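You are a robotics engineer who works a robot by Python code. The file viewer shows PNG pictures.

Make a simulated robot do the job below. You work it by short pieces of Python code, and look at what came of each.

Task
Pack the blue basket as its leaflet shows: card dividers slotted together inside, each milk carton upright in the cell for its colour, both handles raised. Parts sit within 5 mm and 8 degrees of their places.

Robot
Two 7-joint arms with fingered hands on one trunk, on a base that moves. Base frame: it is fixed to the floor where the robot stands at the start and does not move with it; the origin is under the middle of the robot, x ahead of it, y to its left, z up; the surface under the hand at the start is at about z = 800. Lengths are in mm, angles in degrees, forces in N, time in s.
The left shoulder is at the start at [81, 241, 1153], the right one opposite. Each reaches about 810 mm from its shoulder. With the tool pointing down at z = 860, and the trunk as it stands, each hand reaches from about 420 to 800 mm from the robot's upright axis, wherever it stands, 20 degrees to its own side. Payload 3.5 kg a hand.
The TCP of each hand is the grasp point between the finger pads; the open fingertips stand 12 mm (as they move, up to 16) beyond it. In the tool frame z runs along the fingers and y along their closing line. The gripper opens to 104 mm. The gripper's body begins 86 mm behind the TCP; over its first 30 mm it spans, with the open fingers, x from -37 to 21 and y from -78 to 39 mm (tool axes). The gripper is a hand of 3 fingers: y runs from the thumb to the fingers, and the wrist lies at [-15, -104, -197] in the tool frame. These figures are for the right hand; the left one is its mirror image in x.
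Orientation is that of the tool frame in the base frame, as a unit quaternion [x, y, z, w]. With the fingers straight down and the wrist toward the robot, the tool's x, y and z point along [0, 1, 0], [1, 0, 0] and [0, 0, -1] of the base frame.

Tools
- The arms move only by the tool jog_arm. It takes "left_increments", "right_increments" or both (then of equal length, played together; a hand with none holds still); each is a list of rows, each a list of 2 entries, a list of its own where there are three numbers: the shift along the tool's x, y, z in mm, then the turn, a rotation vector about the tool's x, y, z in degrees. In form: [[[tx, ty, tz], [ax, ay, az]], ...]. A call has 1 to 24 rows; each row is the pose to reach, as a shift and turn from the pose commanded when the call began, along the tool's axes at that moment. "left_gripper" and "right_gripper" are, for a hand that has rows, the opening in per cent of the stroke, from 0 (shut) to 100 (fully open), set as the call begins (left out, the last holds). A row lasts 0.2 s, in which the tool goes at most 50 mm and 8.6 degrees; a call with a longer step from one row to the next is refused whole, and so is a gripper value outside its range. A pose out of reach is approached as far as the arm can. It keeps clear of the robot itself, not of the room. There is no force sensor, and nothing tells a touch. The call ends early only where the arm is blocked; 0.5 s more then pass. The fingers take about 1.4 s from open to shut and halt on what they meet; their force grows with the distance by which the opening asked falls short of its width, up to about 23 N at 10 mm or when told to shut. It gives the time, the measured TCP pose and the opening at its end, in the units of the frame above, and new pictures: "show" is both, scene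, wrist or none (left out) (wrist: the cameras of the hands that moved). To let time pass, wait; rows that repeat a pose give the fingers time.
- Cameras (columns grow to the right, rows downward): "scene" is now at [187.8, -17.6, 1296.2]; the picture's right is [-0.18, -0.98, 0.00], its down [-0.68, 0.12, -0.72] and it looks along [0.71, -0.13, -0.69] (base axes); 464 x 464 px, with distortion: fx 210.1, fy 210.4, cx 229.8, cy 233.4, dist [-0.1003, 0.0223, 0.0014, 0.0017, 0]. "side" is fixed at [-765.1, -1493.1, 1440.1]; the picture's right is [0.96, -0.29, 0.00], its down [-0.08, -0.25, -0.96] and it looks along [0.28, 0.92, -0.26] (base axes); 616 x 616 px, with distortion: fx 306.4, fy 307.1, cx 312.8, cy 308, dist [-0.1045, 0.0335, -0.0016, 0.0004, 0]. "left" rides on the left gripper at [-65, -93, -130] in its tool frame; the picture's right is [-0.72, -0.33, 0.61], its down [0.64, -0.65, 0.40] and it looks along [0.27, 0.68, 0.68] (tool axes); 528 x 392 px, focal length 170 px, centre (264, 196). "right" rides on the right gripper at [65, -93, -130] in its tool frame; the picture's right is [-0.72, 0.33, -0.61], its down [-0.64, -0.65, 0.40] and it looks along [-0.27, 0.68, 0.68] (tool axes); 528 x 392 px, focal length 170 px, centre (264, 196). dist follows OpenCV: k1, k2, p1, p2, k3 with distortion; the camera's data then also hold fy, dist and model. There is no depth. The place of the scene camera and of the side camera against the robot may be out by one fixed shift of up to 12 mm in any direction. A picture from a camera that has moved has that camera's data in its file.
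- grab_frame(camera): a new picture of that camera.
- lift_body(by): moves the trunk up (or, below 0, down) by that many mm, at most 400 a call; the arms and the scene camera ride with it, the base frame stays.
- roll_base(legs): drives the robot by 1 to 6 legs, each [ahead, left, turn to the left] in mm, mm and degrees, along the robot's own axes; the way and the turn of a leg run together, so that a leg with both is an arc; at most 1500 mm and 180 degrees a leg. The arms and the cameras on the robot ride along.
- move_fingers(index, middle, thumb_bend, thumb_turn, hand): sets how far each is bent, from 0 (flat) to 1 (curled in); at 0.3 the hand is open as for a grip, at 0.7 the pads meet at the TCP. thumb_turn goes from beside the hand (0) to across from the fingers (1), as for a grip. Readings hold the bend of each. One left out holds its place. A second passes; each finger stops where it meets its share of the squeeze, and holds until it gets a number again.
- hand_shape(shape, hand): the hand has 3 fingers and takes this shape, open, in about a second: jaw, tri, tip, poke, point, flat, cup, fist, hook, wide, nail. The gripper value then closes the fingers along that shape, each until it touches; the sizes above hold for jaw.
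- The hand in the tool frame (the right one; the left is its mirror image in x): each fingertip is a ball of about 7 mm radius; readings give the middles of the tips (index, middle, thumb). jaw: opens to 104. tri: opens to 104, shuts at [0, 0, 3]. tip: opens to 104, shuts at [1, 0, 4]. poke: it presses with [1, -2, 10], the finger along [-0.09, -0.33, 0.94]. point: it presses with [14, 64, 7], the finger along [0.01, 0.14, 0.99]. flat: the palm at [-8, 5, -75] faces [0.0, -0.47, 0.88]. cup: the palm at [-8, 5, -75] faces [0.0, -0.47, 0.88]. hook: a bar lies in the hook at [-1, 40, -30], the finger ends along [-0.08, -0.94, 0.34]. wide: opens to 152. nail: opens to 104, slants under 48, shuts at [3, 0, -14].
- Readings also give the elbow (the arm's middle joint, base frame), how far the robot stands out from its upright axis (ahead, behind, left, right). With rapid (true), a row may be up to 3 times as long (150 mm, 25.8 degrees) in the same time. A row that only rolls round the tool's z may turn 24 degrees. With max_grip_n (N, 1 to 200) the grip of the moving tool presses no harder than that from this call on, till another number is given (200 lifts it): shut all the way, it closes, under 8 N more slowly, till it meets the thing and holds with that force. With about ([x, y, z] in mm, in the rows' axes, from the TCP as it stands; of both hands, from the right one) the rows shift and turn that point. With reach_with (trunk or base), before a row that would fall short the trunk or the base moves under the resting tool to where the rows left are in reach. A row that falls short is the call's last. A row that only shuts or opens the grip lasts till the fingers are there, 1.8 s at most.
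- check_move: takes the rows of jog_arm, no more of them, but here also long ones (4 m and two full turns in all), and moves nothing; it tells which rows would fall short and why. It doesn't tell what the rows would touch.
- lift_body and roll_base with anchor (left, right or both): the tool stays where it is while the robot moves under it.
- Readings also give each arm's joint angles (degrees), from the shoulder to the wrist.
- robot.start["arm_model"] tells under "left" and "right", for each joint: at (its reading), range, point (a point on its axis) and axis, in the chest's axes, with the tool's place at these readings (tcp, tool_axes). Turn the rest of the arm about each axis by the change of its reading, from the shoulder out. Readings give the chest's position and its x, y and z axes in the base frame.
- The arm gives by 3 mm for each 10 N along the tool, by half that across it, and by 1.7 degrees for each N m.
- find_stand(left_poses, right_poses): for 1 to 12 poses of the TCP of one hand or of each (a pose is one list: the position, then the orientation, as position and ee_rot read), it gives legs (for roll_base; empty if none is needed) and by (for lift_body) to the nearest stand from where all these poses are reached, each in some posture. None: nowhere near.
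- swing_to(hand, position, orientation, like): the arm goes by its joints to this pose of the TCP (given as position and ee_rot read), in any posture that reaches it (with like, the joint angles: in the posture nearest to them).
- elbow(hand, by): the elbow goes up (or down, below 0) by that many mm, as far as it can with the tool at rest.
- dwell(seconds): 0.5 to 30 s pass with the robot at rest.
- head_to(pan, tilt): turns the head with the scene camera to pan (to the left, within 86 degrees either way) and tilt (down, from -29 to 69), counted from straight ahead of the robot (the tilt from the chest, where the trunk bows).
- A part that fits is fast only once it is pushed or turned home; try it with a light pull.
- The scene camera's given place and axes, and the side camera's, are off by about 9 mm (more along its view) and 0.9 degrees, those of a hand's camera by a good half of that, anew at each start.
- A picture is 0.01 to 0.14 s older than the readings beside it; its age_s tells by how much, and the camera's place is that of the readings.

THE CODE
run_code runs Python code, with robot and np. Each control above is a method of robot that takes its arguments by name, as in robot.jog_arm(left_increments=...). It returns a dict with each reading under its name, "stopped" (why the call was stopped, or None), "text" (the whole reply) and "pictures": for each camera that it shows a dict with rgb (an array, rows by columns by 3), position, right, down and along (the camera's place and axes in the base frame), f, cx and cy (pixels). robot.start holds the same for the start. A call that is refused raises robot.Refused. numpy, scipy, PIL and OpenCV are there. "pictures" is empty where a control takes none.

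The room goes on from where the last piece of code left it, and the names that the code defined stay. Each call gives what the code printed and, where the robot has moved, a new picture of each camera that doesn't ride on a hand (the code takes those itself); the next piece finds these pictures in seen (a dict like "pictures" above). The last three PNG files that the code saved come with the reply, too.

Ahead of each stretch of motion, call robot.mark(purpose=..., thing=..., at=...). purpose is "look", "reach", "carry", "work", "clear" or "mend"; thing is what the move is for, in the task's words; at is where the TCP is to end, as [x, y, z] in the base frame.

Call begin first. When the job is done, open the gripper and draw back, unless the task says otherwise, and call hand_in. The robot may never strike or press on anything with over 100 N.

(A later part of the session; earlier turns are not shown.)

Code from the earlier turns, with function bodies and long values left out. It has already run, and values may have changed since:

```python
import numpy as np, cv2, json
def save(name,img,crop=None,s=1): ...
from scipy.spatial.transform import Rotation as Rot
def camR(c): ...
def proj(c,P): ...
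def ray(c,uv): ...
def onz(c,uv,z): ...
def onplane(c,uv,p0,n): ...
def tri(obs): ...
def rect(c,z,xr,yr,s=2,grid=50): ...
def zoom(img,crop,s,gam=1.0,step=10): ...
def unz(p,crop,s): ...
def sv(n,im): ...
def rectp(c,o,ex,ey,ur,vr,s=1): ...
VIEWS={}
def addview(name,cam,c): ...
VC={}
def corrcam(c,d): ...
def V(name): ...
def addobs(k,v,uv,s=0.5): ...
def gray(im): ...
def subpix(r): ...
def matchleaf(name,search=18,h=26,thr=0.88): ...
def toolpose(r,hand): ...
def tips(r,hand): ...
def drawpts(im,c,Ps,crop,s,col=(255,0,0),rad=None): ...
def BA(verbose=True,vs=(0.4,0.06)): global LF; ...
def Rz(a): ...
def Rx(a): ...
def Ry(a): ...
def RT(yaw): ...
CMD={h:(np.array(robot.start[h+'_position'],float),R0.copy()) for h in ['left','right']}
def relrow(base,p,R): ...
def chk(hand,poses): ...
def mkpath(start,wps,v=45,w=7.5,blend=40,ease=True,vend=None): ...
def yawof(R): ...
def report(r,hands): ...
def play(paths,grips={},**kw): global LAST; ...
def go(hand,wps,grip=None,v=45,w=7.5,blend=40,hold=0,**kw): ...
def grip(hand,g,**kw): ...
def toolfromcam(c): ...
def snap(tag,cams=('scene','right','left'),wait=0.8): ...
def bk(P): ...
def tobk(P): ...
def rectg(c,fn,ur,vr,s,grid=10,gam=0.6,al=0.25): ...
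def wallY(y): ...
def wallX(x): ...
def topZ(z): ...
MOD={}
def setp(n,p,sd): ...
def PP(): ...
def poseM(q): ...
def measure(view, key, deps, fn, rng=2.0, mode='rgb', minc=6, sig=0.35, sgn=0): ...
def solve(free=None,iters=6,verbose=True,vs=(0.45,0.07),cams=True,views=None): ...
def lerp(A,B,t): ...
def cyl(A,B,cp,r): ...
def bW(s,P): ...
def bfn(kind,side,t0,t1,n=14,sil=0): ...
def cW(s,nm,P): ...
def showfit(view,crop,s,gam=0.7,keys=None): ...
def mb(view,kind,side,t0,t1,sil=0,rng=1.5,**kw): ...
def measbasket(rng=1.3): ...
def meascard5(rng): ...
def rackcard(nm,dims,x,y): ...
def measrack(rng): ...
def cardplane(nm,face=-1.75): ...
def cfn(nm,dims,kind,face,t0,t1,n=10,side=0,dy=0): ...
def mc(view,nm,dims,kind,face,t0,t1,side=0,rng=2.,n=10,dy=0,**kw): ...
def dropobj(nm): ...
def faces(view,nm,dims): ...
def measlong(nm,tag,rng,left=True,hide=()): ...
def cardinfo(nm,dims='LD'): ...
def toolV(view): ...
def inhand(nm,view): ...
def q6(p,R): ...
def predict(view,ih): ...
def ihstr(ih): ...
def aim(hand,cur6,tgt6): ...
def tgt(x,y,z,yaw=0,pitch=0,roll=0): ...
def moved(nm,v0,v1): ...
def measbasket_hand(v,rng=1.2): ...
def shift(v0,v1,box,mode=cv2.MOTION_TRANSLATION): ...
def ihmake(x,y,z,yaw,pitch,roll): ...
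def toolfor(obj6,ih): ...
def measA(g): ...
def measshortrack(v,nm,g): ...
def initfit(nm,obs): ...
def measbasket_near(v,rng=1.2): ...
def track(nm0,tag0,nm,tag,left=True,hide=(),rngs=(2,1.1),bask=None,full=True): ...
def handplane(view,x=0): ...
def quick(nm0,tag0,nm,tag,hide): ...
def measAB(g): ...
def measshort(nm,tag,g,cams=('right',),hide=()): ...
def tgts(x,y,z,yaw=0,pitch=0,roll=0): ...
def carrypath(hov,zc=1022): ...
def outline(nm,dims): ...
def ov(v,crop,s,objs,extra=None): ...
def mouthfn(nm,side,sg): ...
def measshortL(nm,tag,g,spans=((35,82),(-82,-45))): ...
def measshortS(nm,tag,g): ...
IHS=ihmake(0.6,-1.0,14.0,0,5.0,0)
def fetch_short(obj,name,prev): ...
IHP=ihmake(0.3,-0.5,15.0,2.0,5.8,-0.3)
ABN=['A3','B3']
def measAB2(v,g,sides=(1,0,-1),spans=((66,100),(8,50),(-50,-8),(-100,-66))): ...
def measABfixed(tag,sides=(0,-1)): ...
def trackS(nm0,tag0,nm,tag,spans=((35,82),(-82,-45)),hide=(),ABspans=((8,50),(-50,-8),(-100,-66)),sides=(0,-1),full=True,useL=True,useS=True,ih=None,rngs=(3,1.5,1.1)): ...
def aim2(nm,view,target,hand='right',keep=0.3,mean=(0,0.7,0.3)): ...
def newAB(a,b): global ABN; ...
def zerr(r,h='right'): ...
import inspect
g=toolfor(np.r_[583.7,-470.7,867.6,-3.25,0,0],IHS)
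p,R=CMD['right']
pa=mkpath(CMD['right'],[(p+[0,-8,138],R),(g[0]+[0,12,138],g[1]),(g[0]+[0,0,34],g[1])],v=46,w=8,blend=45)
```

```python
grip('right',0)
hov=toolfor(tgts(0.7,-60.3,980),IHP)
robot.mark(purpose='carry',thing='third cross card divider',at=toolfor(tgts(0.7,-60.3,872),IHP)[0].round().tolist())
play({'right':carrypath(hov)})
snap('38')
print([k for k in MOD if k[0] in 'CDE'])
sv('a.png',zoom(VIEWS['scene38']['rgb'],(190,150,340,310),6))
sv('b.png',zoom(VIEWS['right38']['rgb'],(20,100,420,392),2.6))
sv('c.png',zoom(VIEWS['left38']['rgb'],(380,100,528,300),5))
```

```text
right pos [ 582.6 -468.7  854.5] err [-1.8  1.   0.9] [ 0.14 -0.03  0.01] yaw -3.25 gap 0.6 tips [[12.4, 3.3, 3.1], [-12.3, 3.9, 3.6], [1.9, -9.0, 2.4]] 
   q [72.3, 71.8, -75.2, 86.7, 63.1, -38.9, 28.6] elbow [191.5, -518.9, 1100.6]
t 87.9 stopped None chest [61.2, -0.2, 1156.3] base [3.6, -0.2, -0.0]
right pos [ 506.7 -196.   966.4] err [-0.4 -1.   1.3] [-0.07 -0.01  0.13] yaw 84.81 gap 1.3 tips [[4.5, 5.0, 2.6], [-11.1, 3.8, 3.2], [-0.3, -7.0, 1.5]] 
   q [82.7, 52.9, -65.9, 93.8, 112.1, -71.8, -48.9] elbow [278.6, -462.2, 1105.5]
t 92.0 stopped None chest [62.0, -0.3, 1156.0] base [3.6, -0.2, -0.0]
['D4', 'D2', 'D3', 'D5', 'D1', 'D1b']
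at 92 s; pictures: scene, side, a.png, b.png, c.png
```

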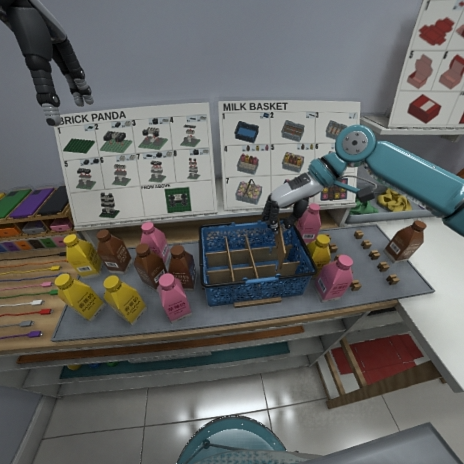

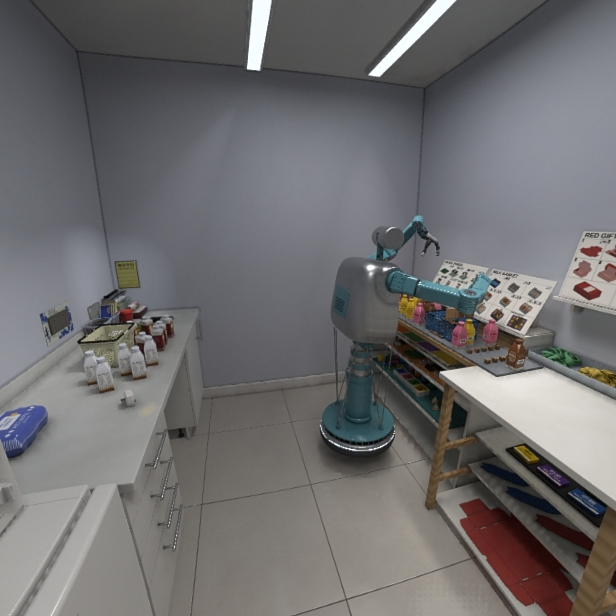

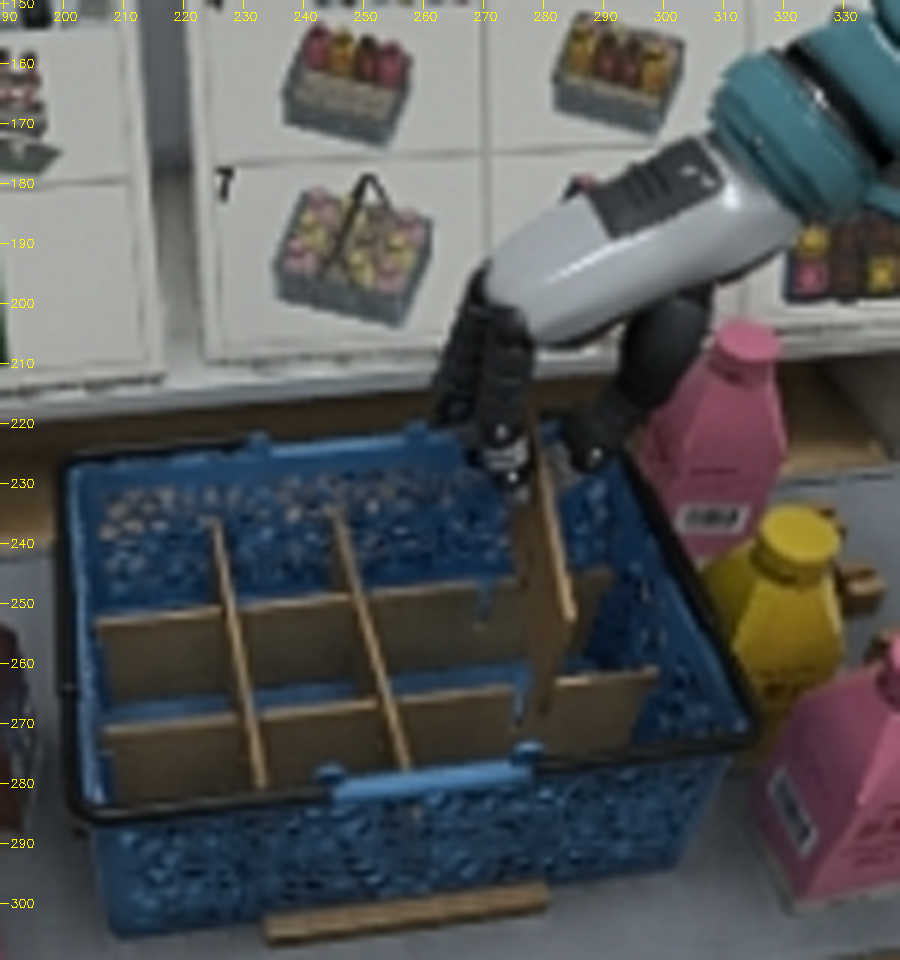

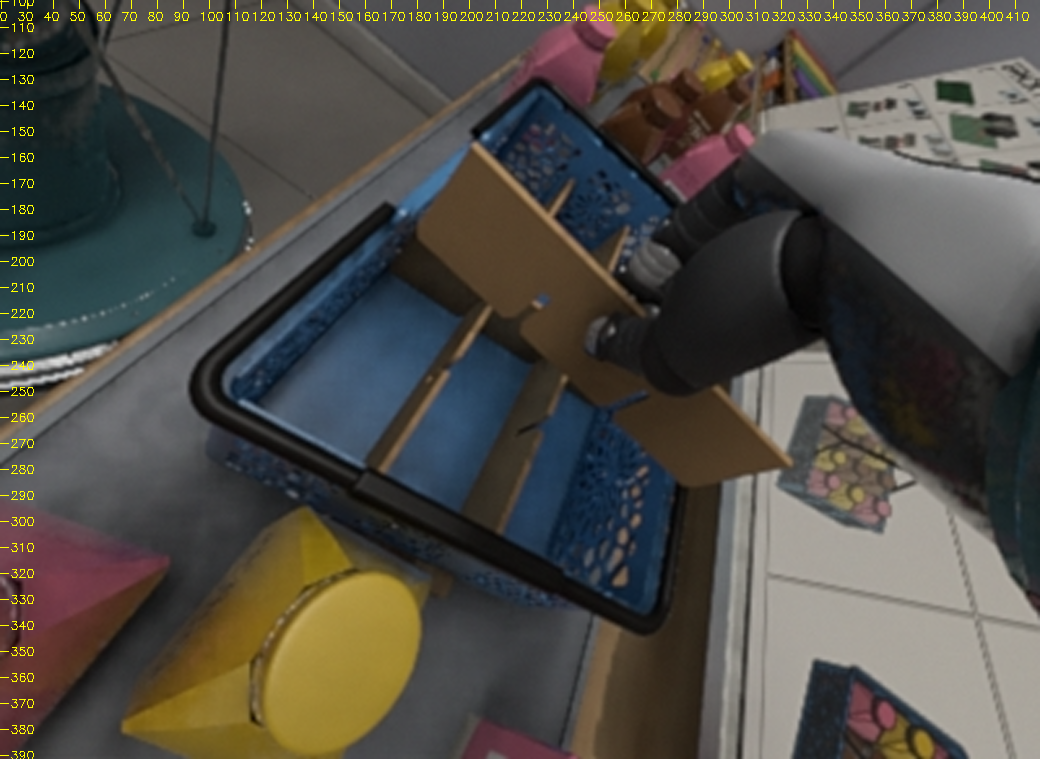

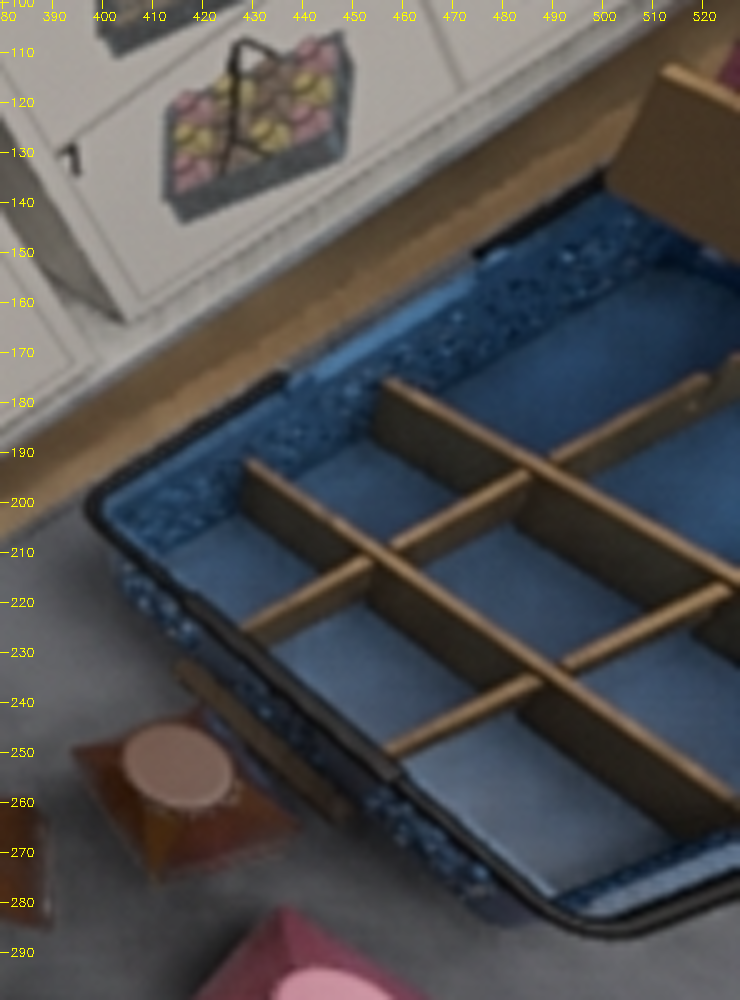

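```python
print(list(MOD.keys()))
print(tobk(MOD['bk']['p'][:2].tolist()+[0]), MOD['bk']['p'])
newAB('A5','B5')
setp('T1',predict('right38',IHP),[10,10,10,4,6,3])
for v in ['right','scene','left']: print(matchleaf(v+'38',search=6,thr=0.93))
sv('a.png',ov('right38',(160,130,350,300),5,[('T1','SD')]))
sv('b.png',ov('scene38',(250,200,310,290),10,[('T1','SD')]))
sv('c.png',ov('left38',(480,100,528,160),10,[('T1','SD')]))
```

```text
['bk', 'bd', 'LD', 'SD', 'c5', 'D4', 'D2', 'D3', 'D5', 'D1', 'sw', 'c4', 'c3', 'c6', 'c7', 'c8', 'c9', 'c10', 'c11', 'c12', 'A', 'c16', 'c17', 'c18', 'c19', 'c20', 'c21', 'A2', 'B', 'D1b', 's24', 'mw', 's25', 's26', 's27', 'A3', 'B3', 's29', 's30', 's31', 'A4', 'B4', 's32', 's33', 's34', 's35']
[0. 0. 0.] [ 510.4175996  -136.04891205   -3.28289073]
1
26
15
at 92 s; pictures: a.png, b.png, c.png
```

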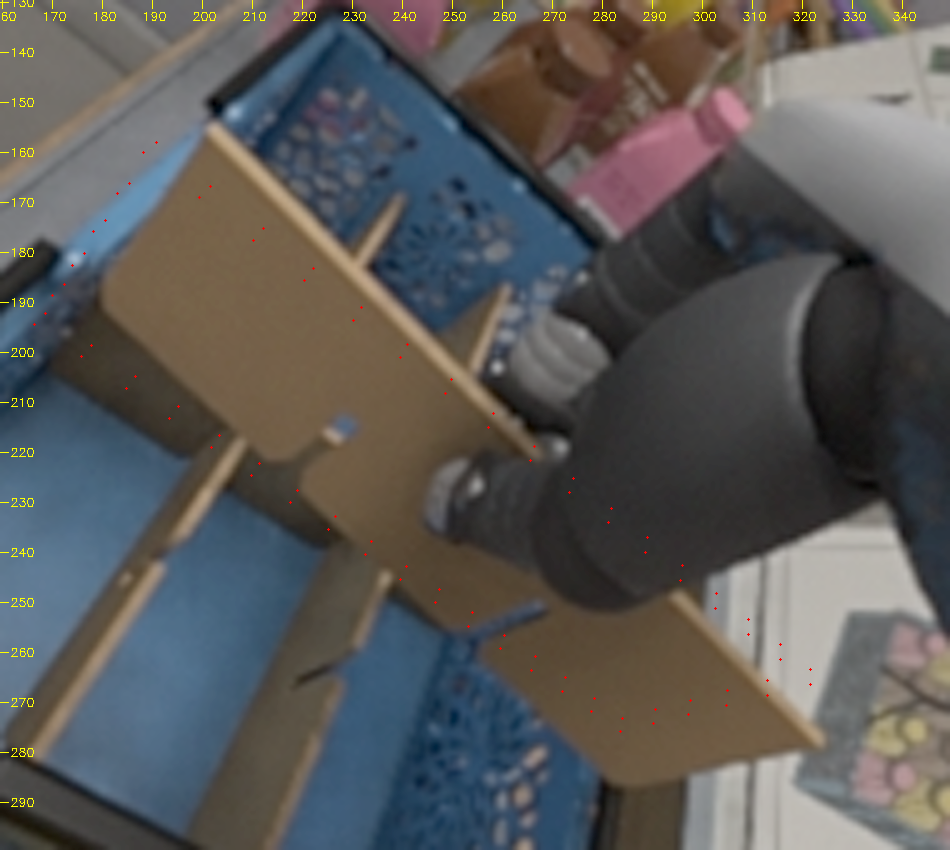

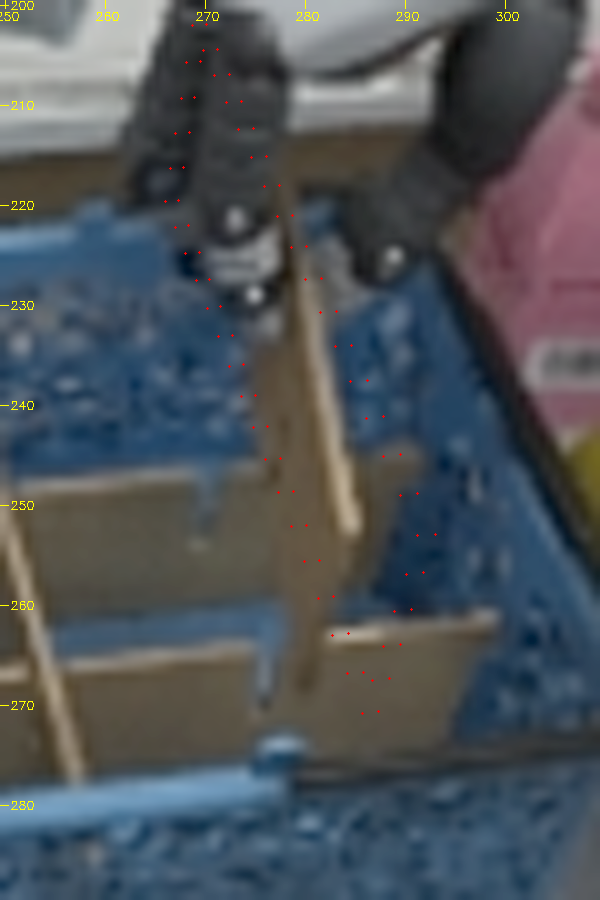

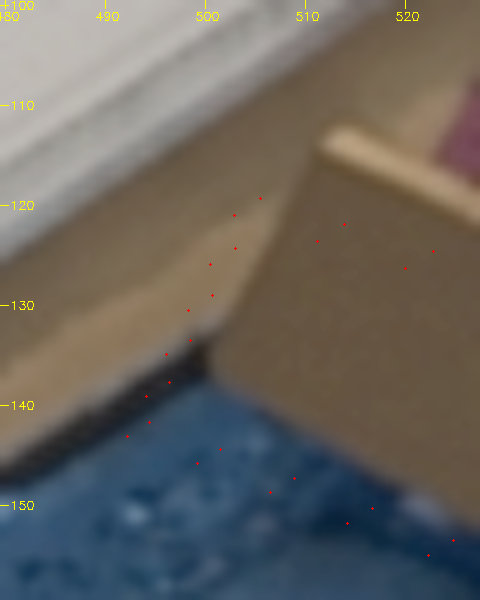

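```python
L=MOD['SD']['p'][0]; print(MOD['SD']['p'])
MOD['s38']=MOD.pop('T1')
initfit('s38',[('right38',[-1.75,L,0],(200.8,156)),('right38',[-1.75,-L,0],(323.5,279.3)),('right38',[-1.75,L,-60],(178.5,189.5)),('right38',[-1.75,-L,-60],(282.5,288)),('scene38',[0,L,0],(284.5,253)),('left38',[1.75,-L,0],(511.2,114)),('left38',[1.75,-L,-60],(499.5,136.8))])
ih=inhand('s38','right38')
trackS(None,None,'s38','38',ih=ih,spans=((-84,-62),),rngs=(2,1.5,1.1))
sv('a.png',showfit('right38',(130,130,350,320),4.5,keys=['s38']+ABN))
sv('b.png',showfit('scene38',(250,200,310,290),10,keys=['s38']+ABN))
sv('c.png',showfit('left38',(480,100,528,160),10,keys=['s38']+ABN))
```

```text
[86.75673086 59.37256186  1.8364139  58.98114292]
[ 510.66 -194.78  981.42   77.26    0.38   -0.59] [ 0.1 -0.  -0.3  0.  -0.4  0.1  0.4 -0.2 -0.2 -0.4  0.2 -0.1 -0.1  0.2  0.5  0.  -0.1 -1.6  0.1 -0.1]
s38 [ 510.65 -195.21  982.26   77.44    0.41   -0.47] in hand [ 0.52 -3.22 15.48 -7.43  6.14 -1.74]
s38 corners in basket frame: TL,TR,BL,BR
 [[-82.  -45.  981.6]
 [ 89.2 -73.  983. ]
 [-81.6 -45.5 922.1]
 [ 89.6 -73.5 923.6]]
 A,B centres in basket frame [(array([ 29.3,  -1.7, 872.7]), np.float64(0.01)), (array([-29.6,  -2. , 872.6]), np.float64(0.07))]
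at 92 s; pictures: a.png, b.png, c.png
```

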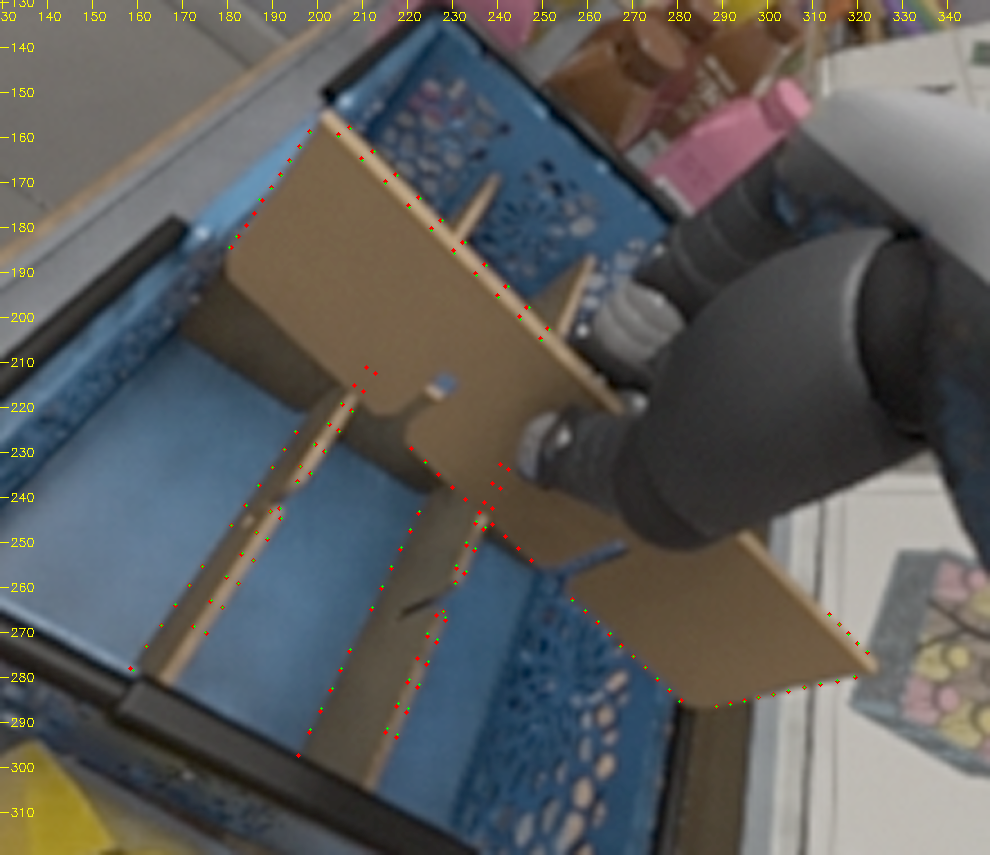

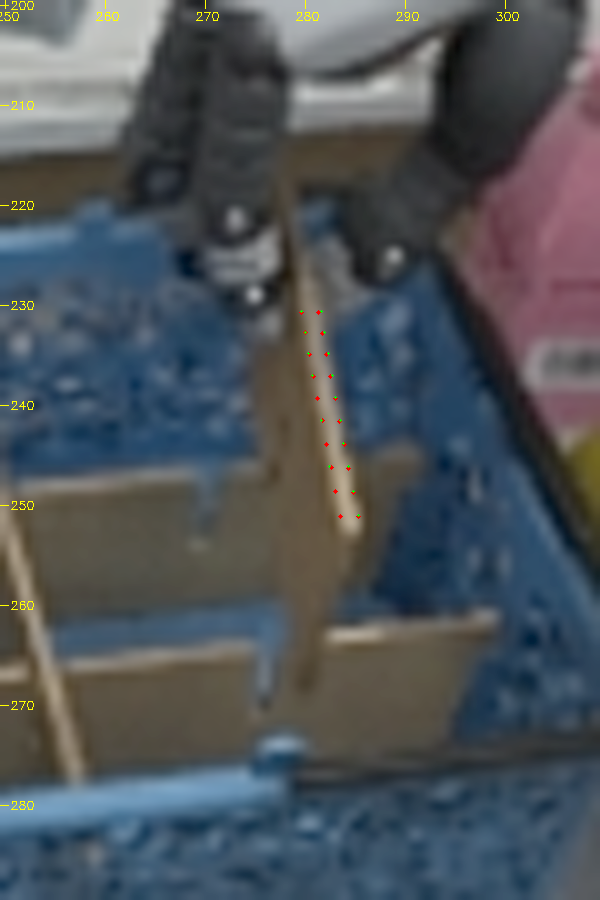

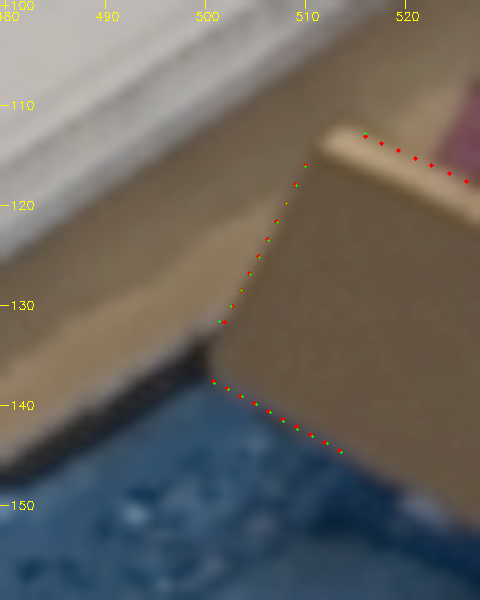

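```python
measABfixed('37',sides=(-1,)); 
for v in ['scene','left']: print(matchleaf(v+'37',search=6,thr=0.93))
R_=solve(verbose=0,iters=3); cardinfo('s38','SD')
print([(tobk(MOD[k]['p'][:3]).round(1),MOD[k]['post'].round(2)) for k in ABN], VC['right38'].round(2),MOD['bk']['p'],MOD['bd']['p'])
for k,px in R_.items():
    if k[0].endswith('37') or (k[0].endswith('38') and k[1][0] in ABN): print(k,len(px),np.median(px).round(2))
c=V('right38')
ims=[rectg(c,topZ(909.5),(20,-140),(110,-110),4,grid=10)]
sv('a.png',ims[0])
sv('b.png',rectg(V('scene37'),topZ(909.5),(140,-140),(110,-110),3.5,grid=10))
```

```text
32
15
s38 corners in basket frame: TL,TR,BL,BR
 [[-81.7 -45.  981.6]
 [ 89.3 -73.1 983.1]
 [-81.3 -45.4 922.2]
 [ 89.8 -73.5 923.7]]
[(array([ 29.9,  -1.6, 872.6]), array([0.34, 0.59, 0.3 , 0.15, 0.25, 0.05])), (array([-29.2,  -1.9, 872.6]), array([0.3 , 0.59, 0.3 , 0.14, 0.22, 0.05]))] [ 0.32  0.26  0.11 -0.06  0.01 -0.03] [ 510.40409069 -136.12710323   -3.28178598] [119.4181961   87.82661584 816.56556845 127.14718849  95.79883307 913.48865357 912.25749088   3.53227264 910.         121.          89.        ]
('right38', ('A5', 'top', 1, -50, 0, 0)) 3 -0.1
('right38', ('A5', 'bot', -1, -50, 0, 0)) 6 0.07
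('right38', ('A5', 'top', 1, -100, 0, 0)) 6 0.01
('right38', ('A5', 'bot', -1, -100, 0, 0)) 5 -0.07
('right38', ('B5', 'top', 1, -50, 0, 0)) 4 -0.22
('right38', ('B5', 'bot', -1, -50, 0, 0)) 6 0.15
('right38', ('B5', 'top', 1, -100, 0, 0)) 6 0.05
('right38', ('B5', 'bot', -1, -100, 0, 0)) 6 0.03
('right38', ('A5', 'top', -1, -50, 0, 0)) 3 0.18
('right38', ('A5', 'top', -1, -100, 0, 0)) 4 0.01
('right38', ('A5', 'mouth', -1, 1)) 1 -0.05
('right38', ('A5', 'mouth', -1, -1)) 1 -0.11
('right38', ('B5', 'top', -1, -50, 0, 0)) 4 0.19
('right38', ('B5', 'top', -1, -100, 0, 0)) 6 -0.0
('right38', ('B5', 'mouth', -1, 1)) 1 -0.3
('right38', ('B5', 'mouth', -1, -1)) 1 0.21
('left37', ('A5', 'top', 1, 66, 0, 0)) 10 -0.03
('left37', ('A5', 'top', 1, 8, 0, 0)) 10 -0.11
('scene37', ('A5', 'slot', -1, 10, -1, 1)) 4 -0.77
('scene37', ('A5', 'slot', -1, 10, -1, -1)) 4 0.8
('left37', ('B5', 'top', 1, 66, 0, 0)) 10 -0.09
('left37', ('B5', 'top', 1, 8, 0, 0)) 10 -0.05
('scene37', ('B5', 'slot', -1, 10, -1, 1)) 4 -0.7
('scene37', ('B5', 'slot', -1, 10, -1, -1)) 4 0.64
at 92 s; pictures: a.png, b.png
```

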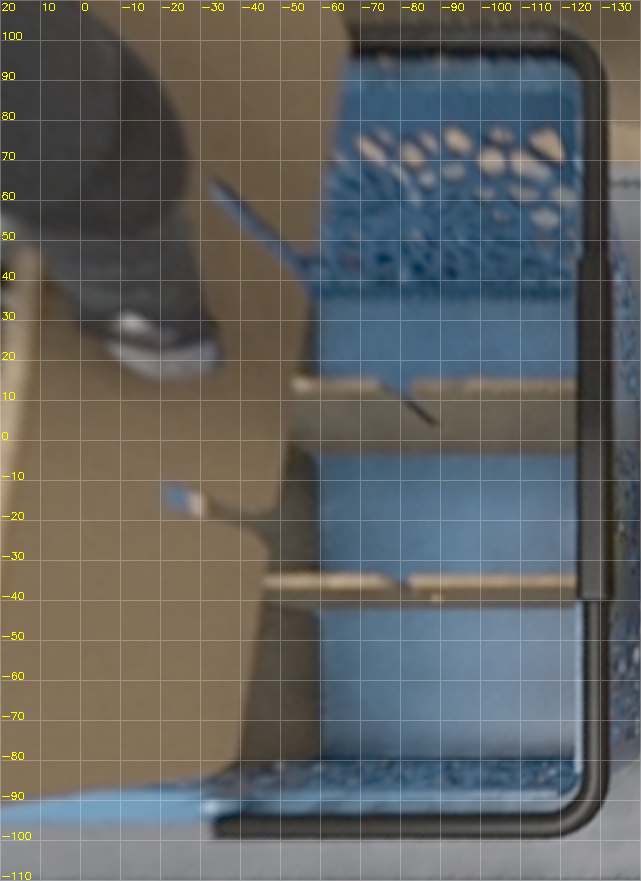

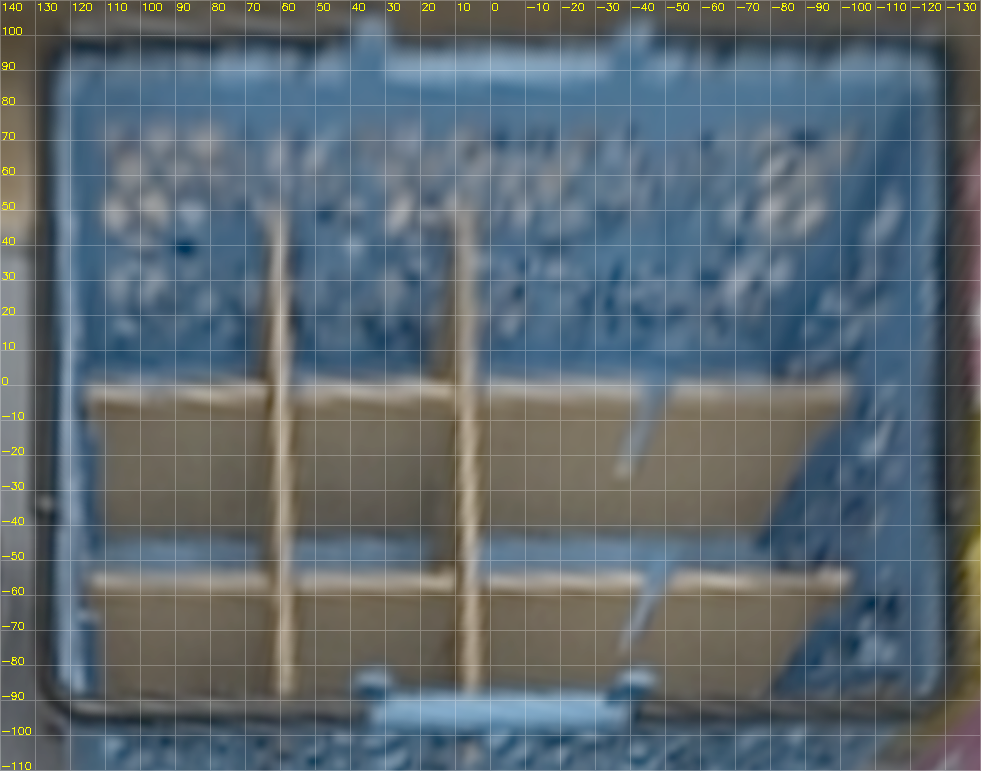

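```python
t=aim2('s38','right38',tgts(0.35,-60.6,973.0,yaw=-9.3),keep=0.6)
go('right',[t],v=6,w=2)
snap('39')
trackS('s38','38','s39','39',spans=((-84,-62),),ABspans=((-50,-12),(-100,-66)),sides=(-1,))
sv('a.png',showfit('right39',(130,130,350,320),4.5,keys=['s39']+ABN))
```

```text
right pos [ 503.6 -195.7  957.4] err [-0.1  0.4  1. ] [ 0.04 -0.12  0.08] yaw 84.78 gap 0.7 tips [[4.5, 5.0, 2.6], [-11.1, 3.8, 3.2], [-0.3, -7.0, 1.5]] 
   q [81.0, 53.5, -65.8, 94.3, 112.3, -70.7, -49.9] elbow [274.9, -468.5, 1099.6]
t 92.9 stopped None chest [61.9, -0.3, 1156.0] base [3.6, -0.2, -0.0]
s39 [ 507.44 -196.55  971.69   77.04   -0.5    -0.26] in hand [ 0.56 -3.24 15.27 -7.76  5.68 -2.02]
s39 corners in basket frame: TL,TR,BL,BR
 [[-84.9 -45.9 971.3]
 [ 85.9 -75.1 972.1]
 [-84.6 -45.4 911.9]
 [ 86.3 -74.6 912.7]]
 A,B centres in basket frame [(array([ 29.8,  -1.7, 872.6]), np.float64(-0.11)), (array([-29.2,  -2. , 872.6]), np.float64(0.04))]
at 93 s; pictures: scene, side, a.png
```

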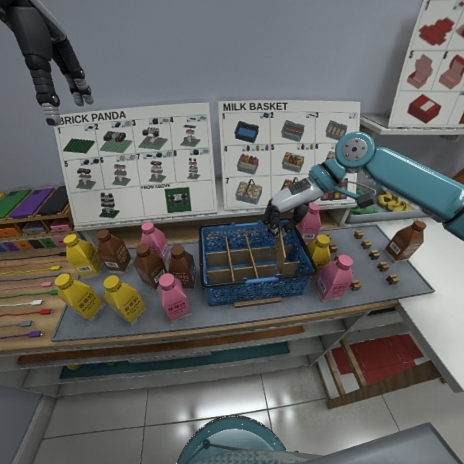

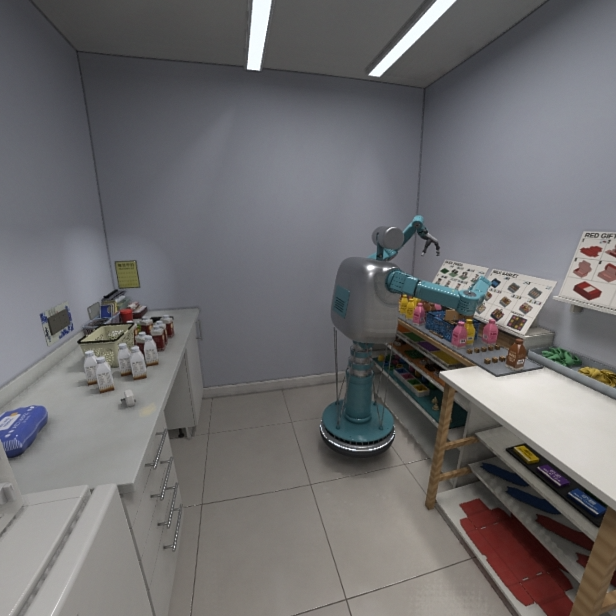

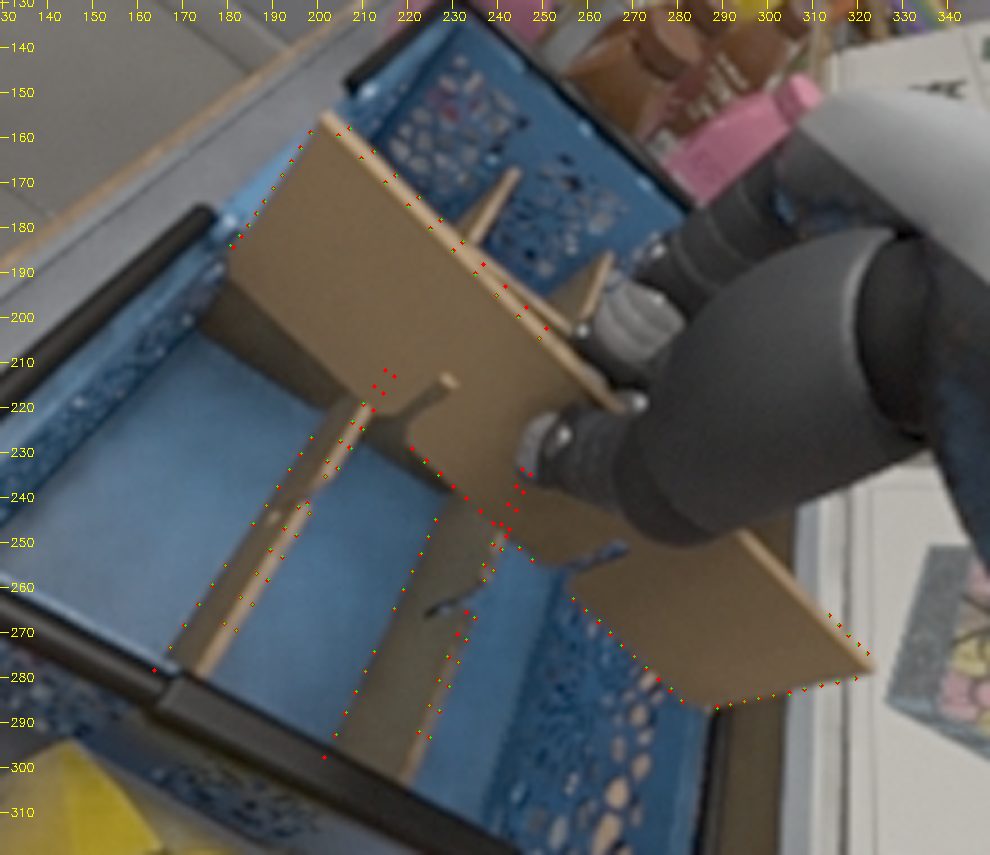

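```python
t1=aim2('s39','right39',tgts(0.35,-60.6,960,yaw=-9.5),keep=0.7)
t2=aim2('s39','right39',tgts(0.35,-60.8,936,yaw=0),keep=0.5)
r=go('right',[t1,t2],v=5,w=1.6,blend=4)
snap('40')
trackS('s39','39','s40','40',spans=((-84,-62),),ABspans=((-50,-20),(-100,-70)),sides=(-1,))
sv('a.png',showfit('right40',(130,130,350,340),4.5,keys=['s40']+ABN))
sv('b.png',showfit('scene40',(250,200,310,290),10,keys=['s40']+ABN))
```

```text
right pos [ 502.9 -195.3  925.7] err [-0.6  1.7  5.1] [ 0.3  -0.22 -0.16] yaw 94.19 gap 0.9 tips [[7.9, 7.0, 4.4], [-10.9, 3.6, 2.1], [2.5, -6.2, 0.7]] 
   q [78.4, 49.5, -66.0, 87.6, 113.9, -75.8, -62.0] elbow [283.2, -454.7, 1084.9]
t 95.3 stopped None chest [60.8, -0.4, 1156.2] base [3.6, -0.2, -0.0]
s40 [ 505.91 -190.45  937.35   86.18    4.57   -2.29] in hand [ 5.56 -3.19 10.71 -8.42 10.49 -4.1 ]
s40 corners in basket frame: TL,TR,BL,BR
 [[-88.  -53.9 933.9]
 [ 85.1 -55.  940.8]
 [-85.7 -58.7 874.8]
 [ 87.5 -59.8 881.7]]
 A,B centres in basket frame [(array([ 29.9,  -1.6, 872.6]), np.float64(-0.04)), (array([-29.1,  -2.3, 872.5]), np.float64(0.12))]
at 95 s; pictures: scene, side, a.png, b.png
```

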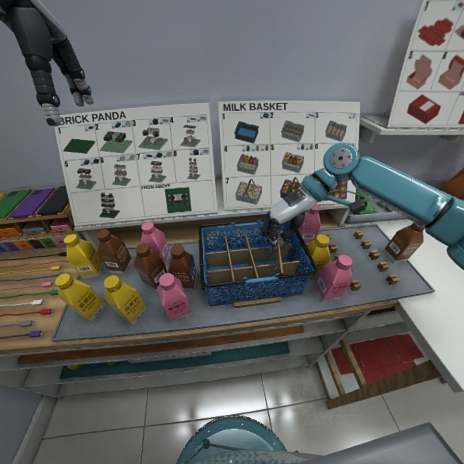

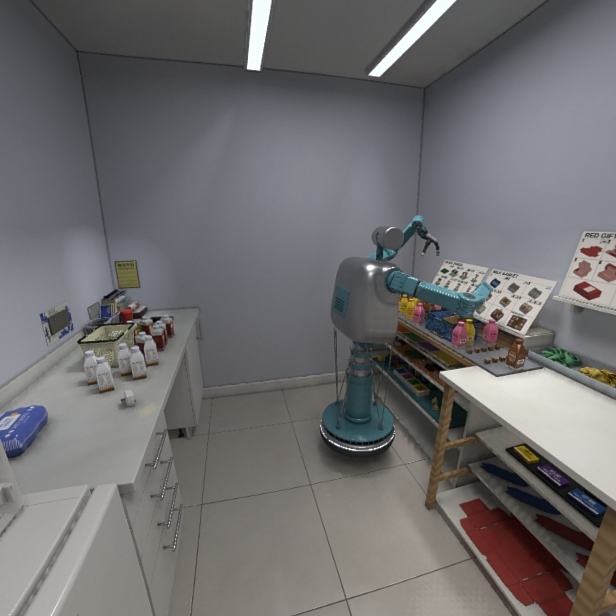

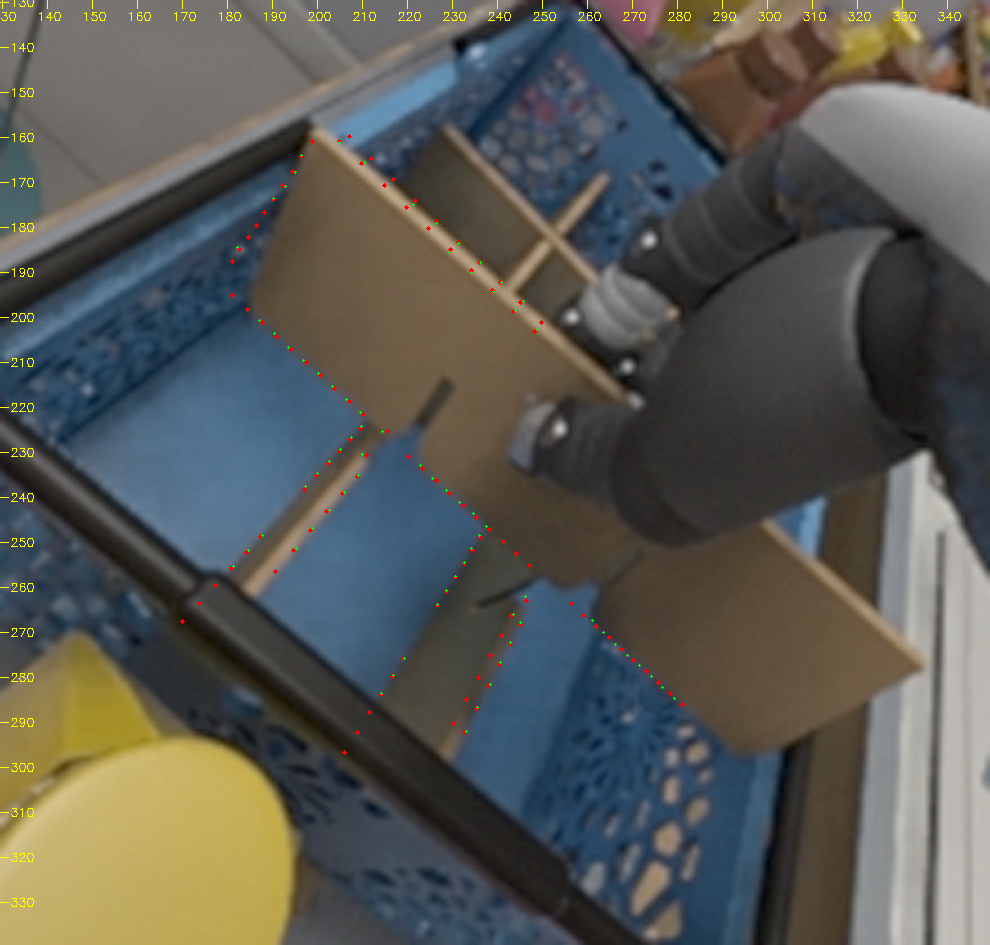

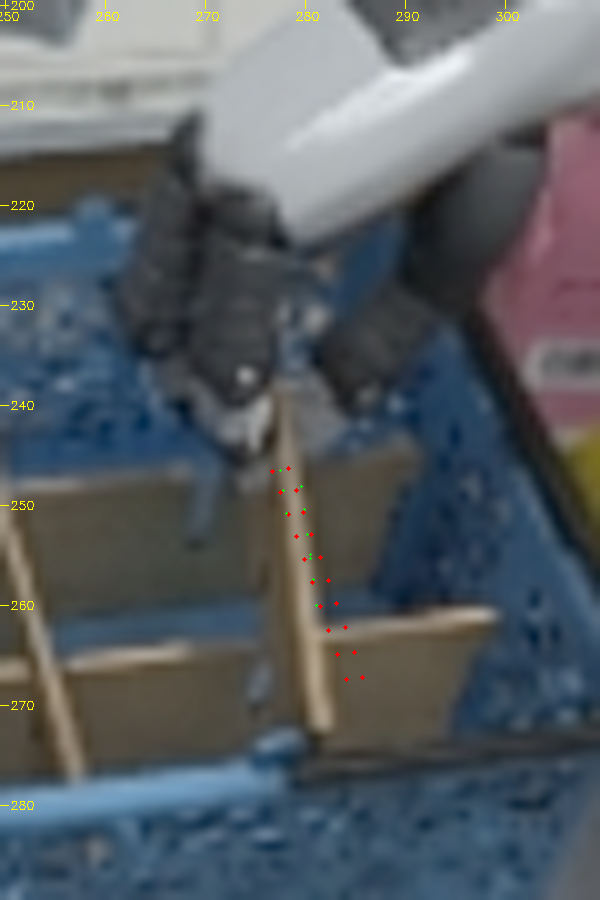

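```python
dropobj('s40')
initfit('s40',[('right40',[-1.75,L,0],(198.3,158.8)),('right40',[-1.75,-L,0],(334,278)),('right40',[-1.75,L,-59.4],(183,198.5)),('right40',[-1.75,-L,-59.4],(294.5,299)),('scene40',[0,L,0],(281.5,272.5))])
ih=inhand('s40','right40')
trackS(None,None,'s40','40',ih=ih,spans=((-84,-62),),ABspans=((-50,-20),(-100,-70)),sides=(-1,),rngs=(2,1.5,1.1))
sv('a.png',showfit('right40',(130,130,350,340),4.5,keys=['s40']+ABN))
sv('b.png',showfit('scene40',(250,200,310,290),10,keys=['s40']+ABN))
sv('c.png',showfit('left40',(470,100,528,180),10,keys=['s40']+ABN))
```

```text
[ 500.62 -193.41  941.79   78.76    4.62  -12.33] [ 0.5  0.6 -0.  -0.1 -0.3 -0.4 -0.  -0.1  0.4  0.1 -0.9 -0.5  0.7 -1.2  0.  -1.7]
s40 [ 500.17 -194.04  943.79   78.37    3.85  -12.67] in hand [  3.01   2.88  17.   -16.28   9.49 -15.27]
s40 corners in basket frame: TL,TR,BL,BR
 [[-90.8 -47.4 924.8]
 [ 76.9 -69.4 962.8]
 [-78.5 -53.1 867.1]
 [ 89.2 -75.1 905. ]]
 A,B centres in basket frame [(array([ 30.1,  -1.9, 872.6]), np.float64(-0.02)), (array([-28.9,  -2.3, 872.5]), np.float64(0.14))]
at 95 s; pictures: a.png, b.png, c.png
```

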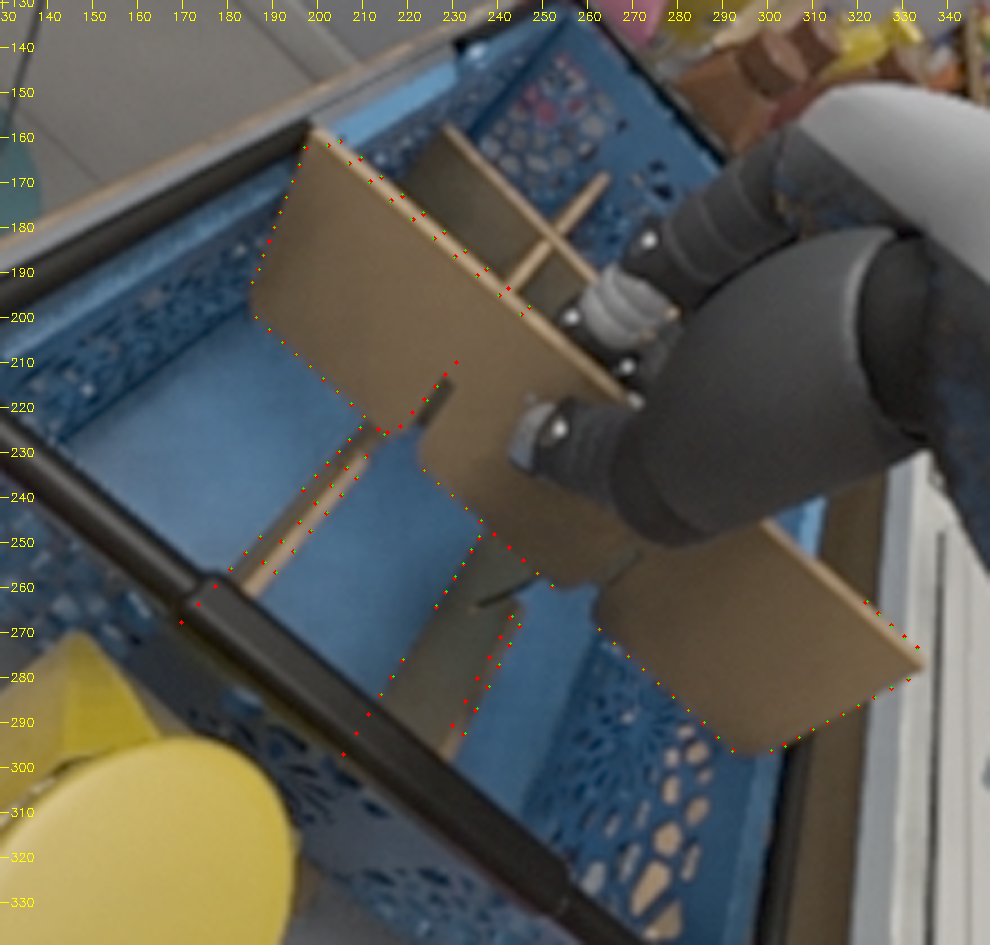

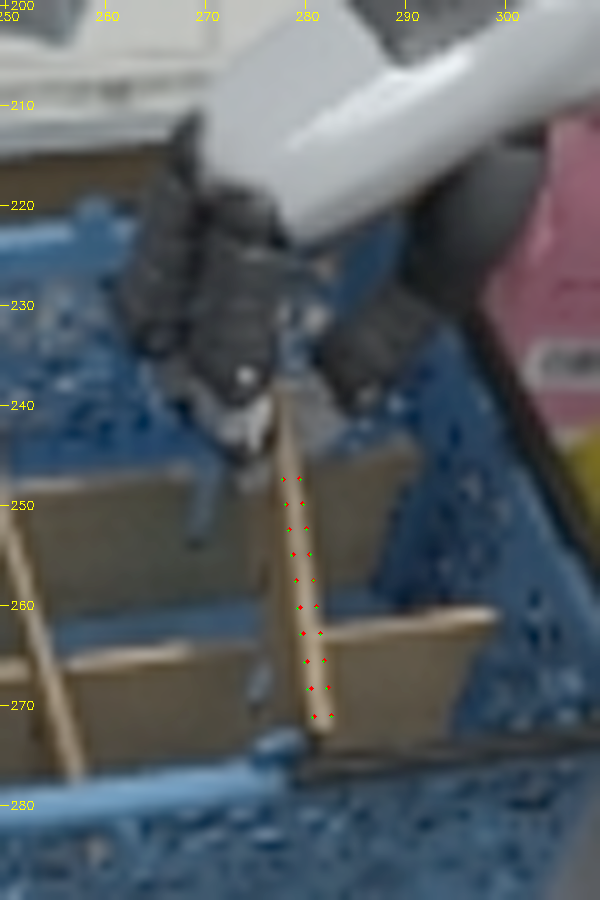

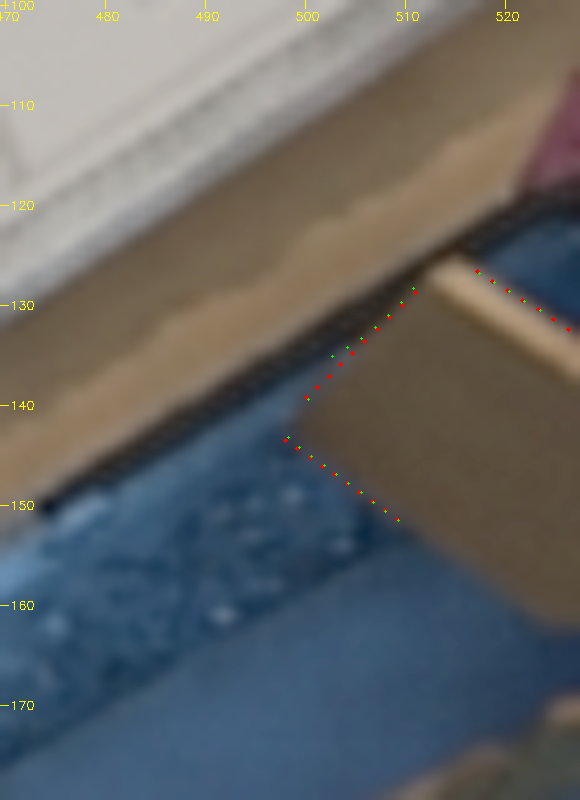

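```python
def ihmix(a,b,w):
    d=Rot.from_matrix(b[1]@a[1].T).as_rotvec()
    return a[0]*(1-w)+b[0]*w, Rot.from_rotvec(d*w).as_matrix()@a[1]
ihm=ihmix(inhand('s39','right39'),inhand('s40','right40'),0.7)
t=toolfor(tgts(0.0,-60.8,961,yaw=-19),ihm); t=(t[0]-[0,0.7,0.3],t[1])
print(t[0],yawof(t[1]))
robot.mark(purpose='mend',thing='third cross card divider',at=t[0].round().tolist())
r=go('right',[t],v=7,w=3)
snap('41')
setp('s41',predict('right41',ihm),[10,10,10,4,6,3])
sv('a.png',ov('right41',(150,130,350,320),5,[('s41','SD')]))
sv('b.png',ov('scene41',(250,200,310,290),10,[('s41','SD')]))
sv('c.png',ov('left41',(470,100,528,180),10,[('s41','SD')]))
```

```text
[ 505.58930258 -196.44810261  944.12644925] 79.65533377899241
right pos [ 504.9 -195.9  944.1] err [-0.7  0.5 -0. ] [-0.1  -0.2  -0.13] yaw 79.57 gap 1.7 tips [[4.0, 4.4, 2.9], [-10.5, 5.8, 4.1], [-3.3, -6.2, 0.5]] 
   q [77.1, 52.4, -63.8, 88.5, 117.4, -71.4, -49.6] elbow [276.7, -461.3, 1085.9]
t 97.2 stopped None chest [61.3, -0.8, 1156.6] base [3.6, -0.2, -0.0]
at 97 s; pictures: scene, side, a.png, b.png, c.png
```

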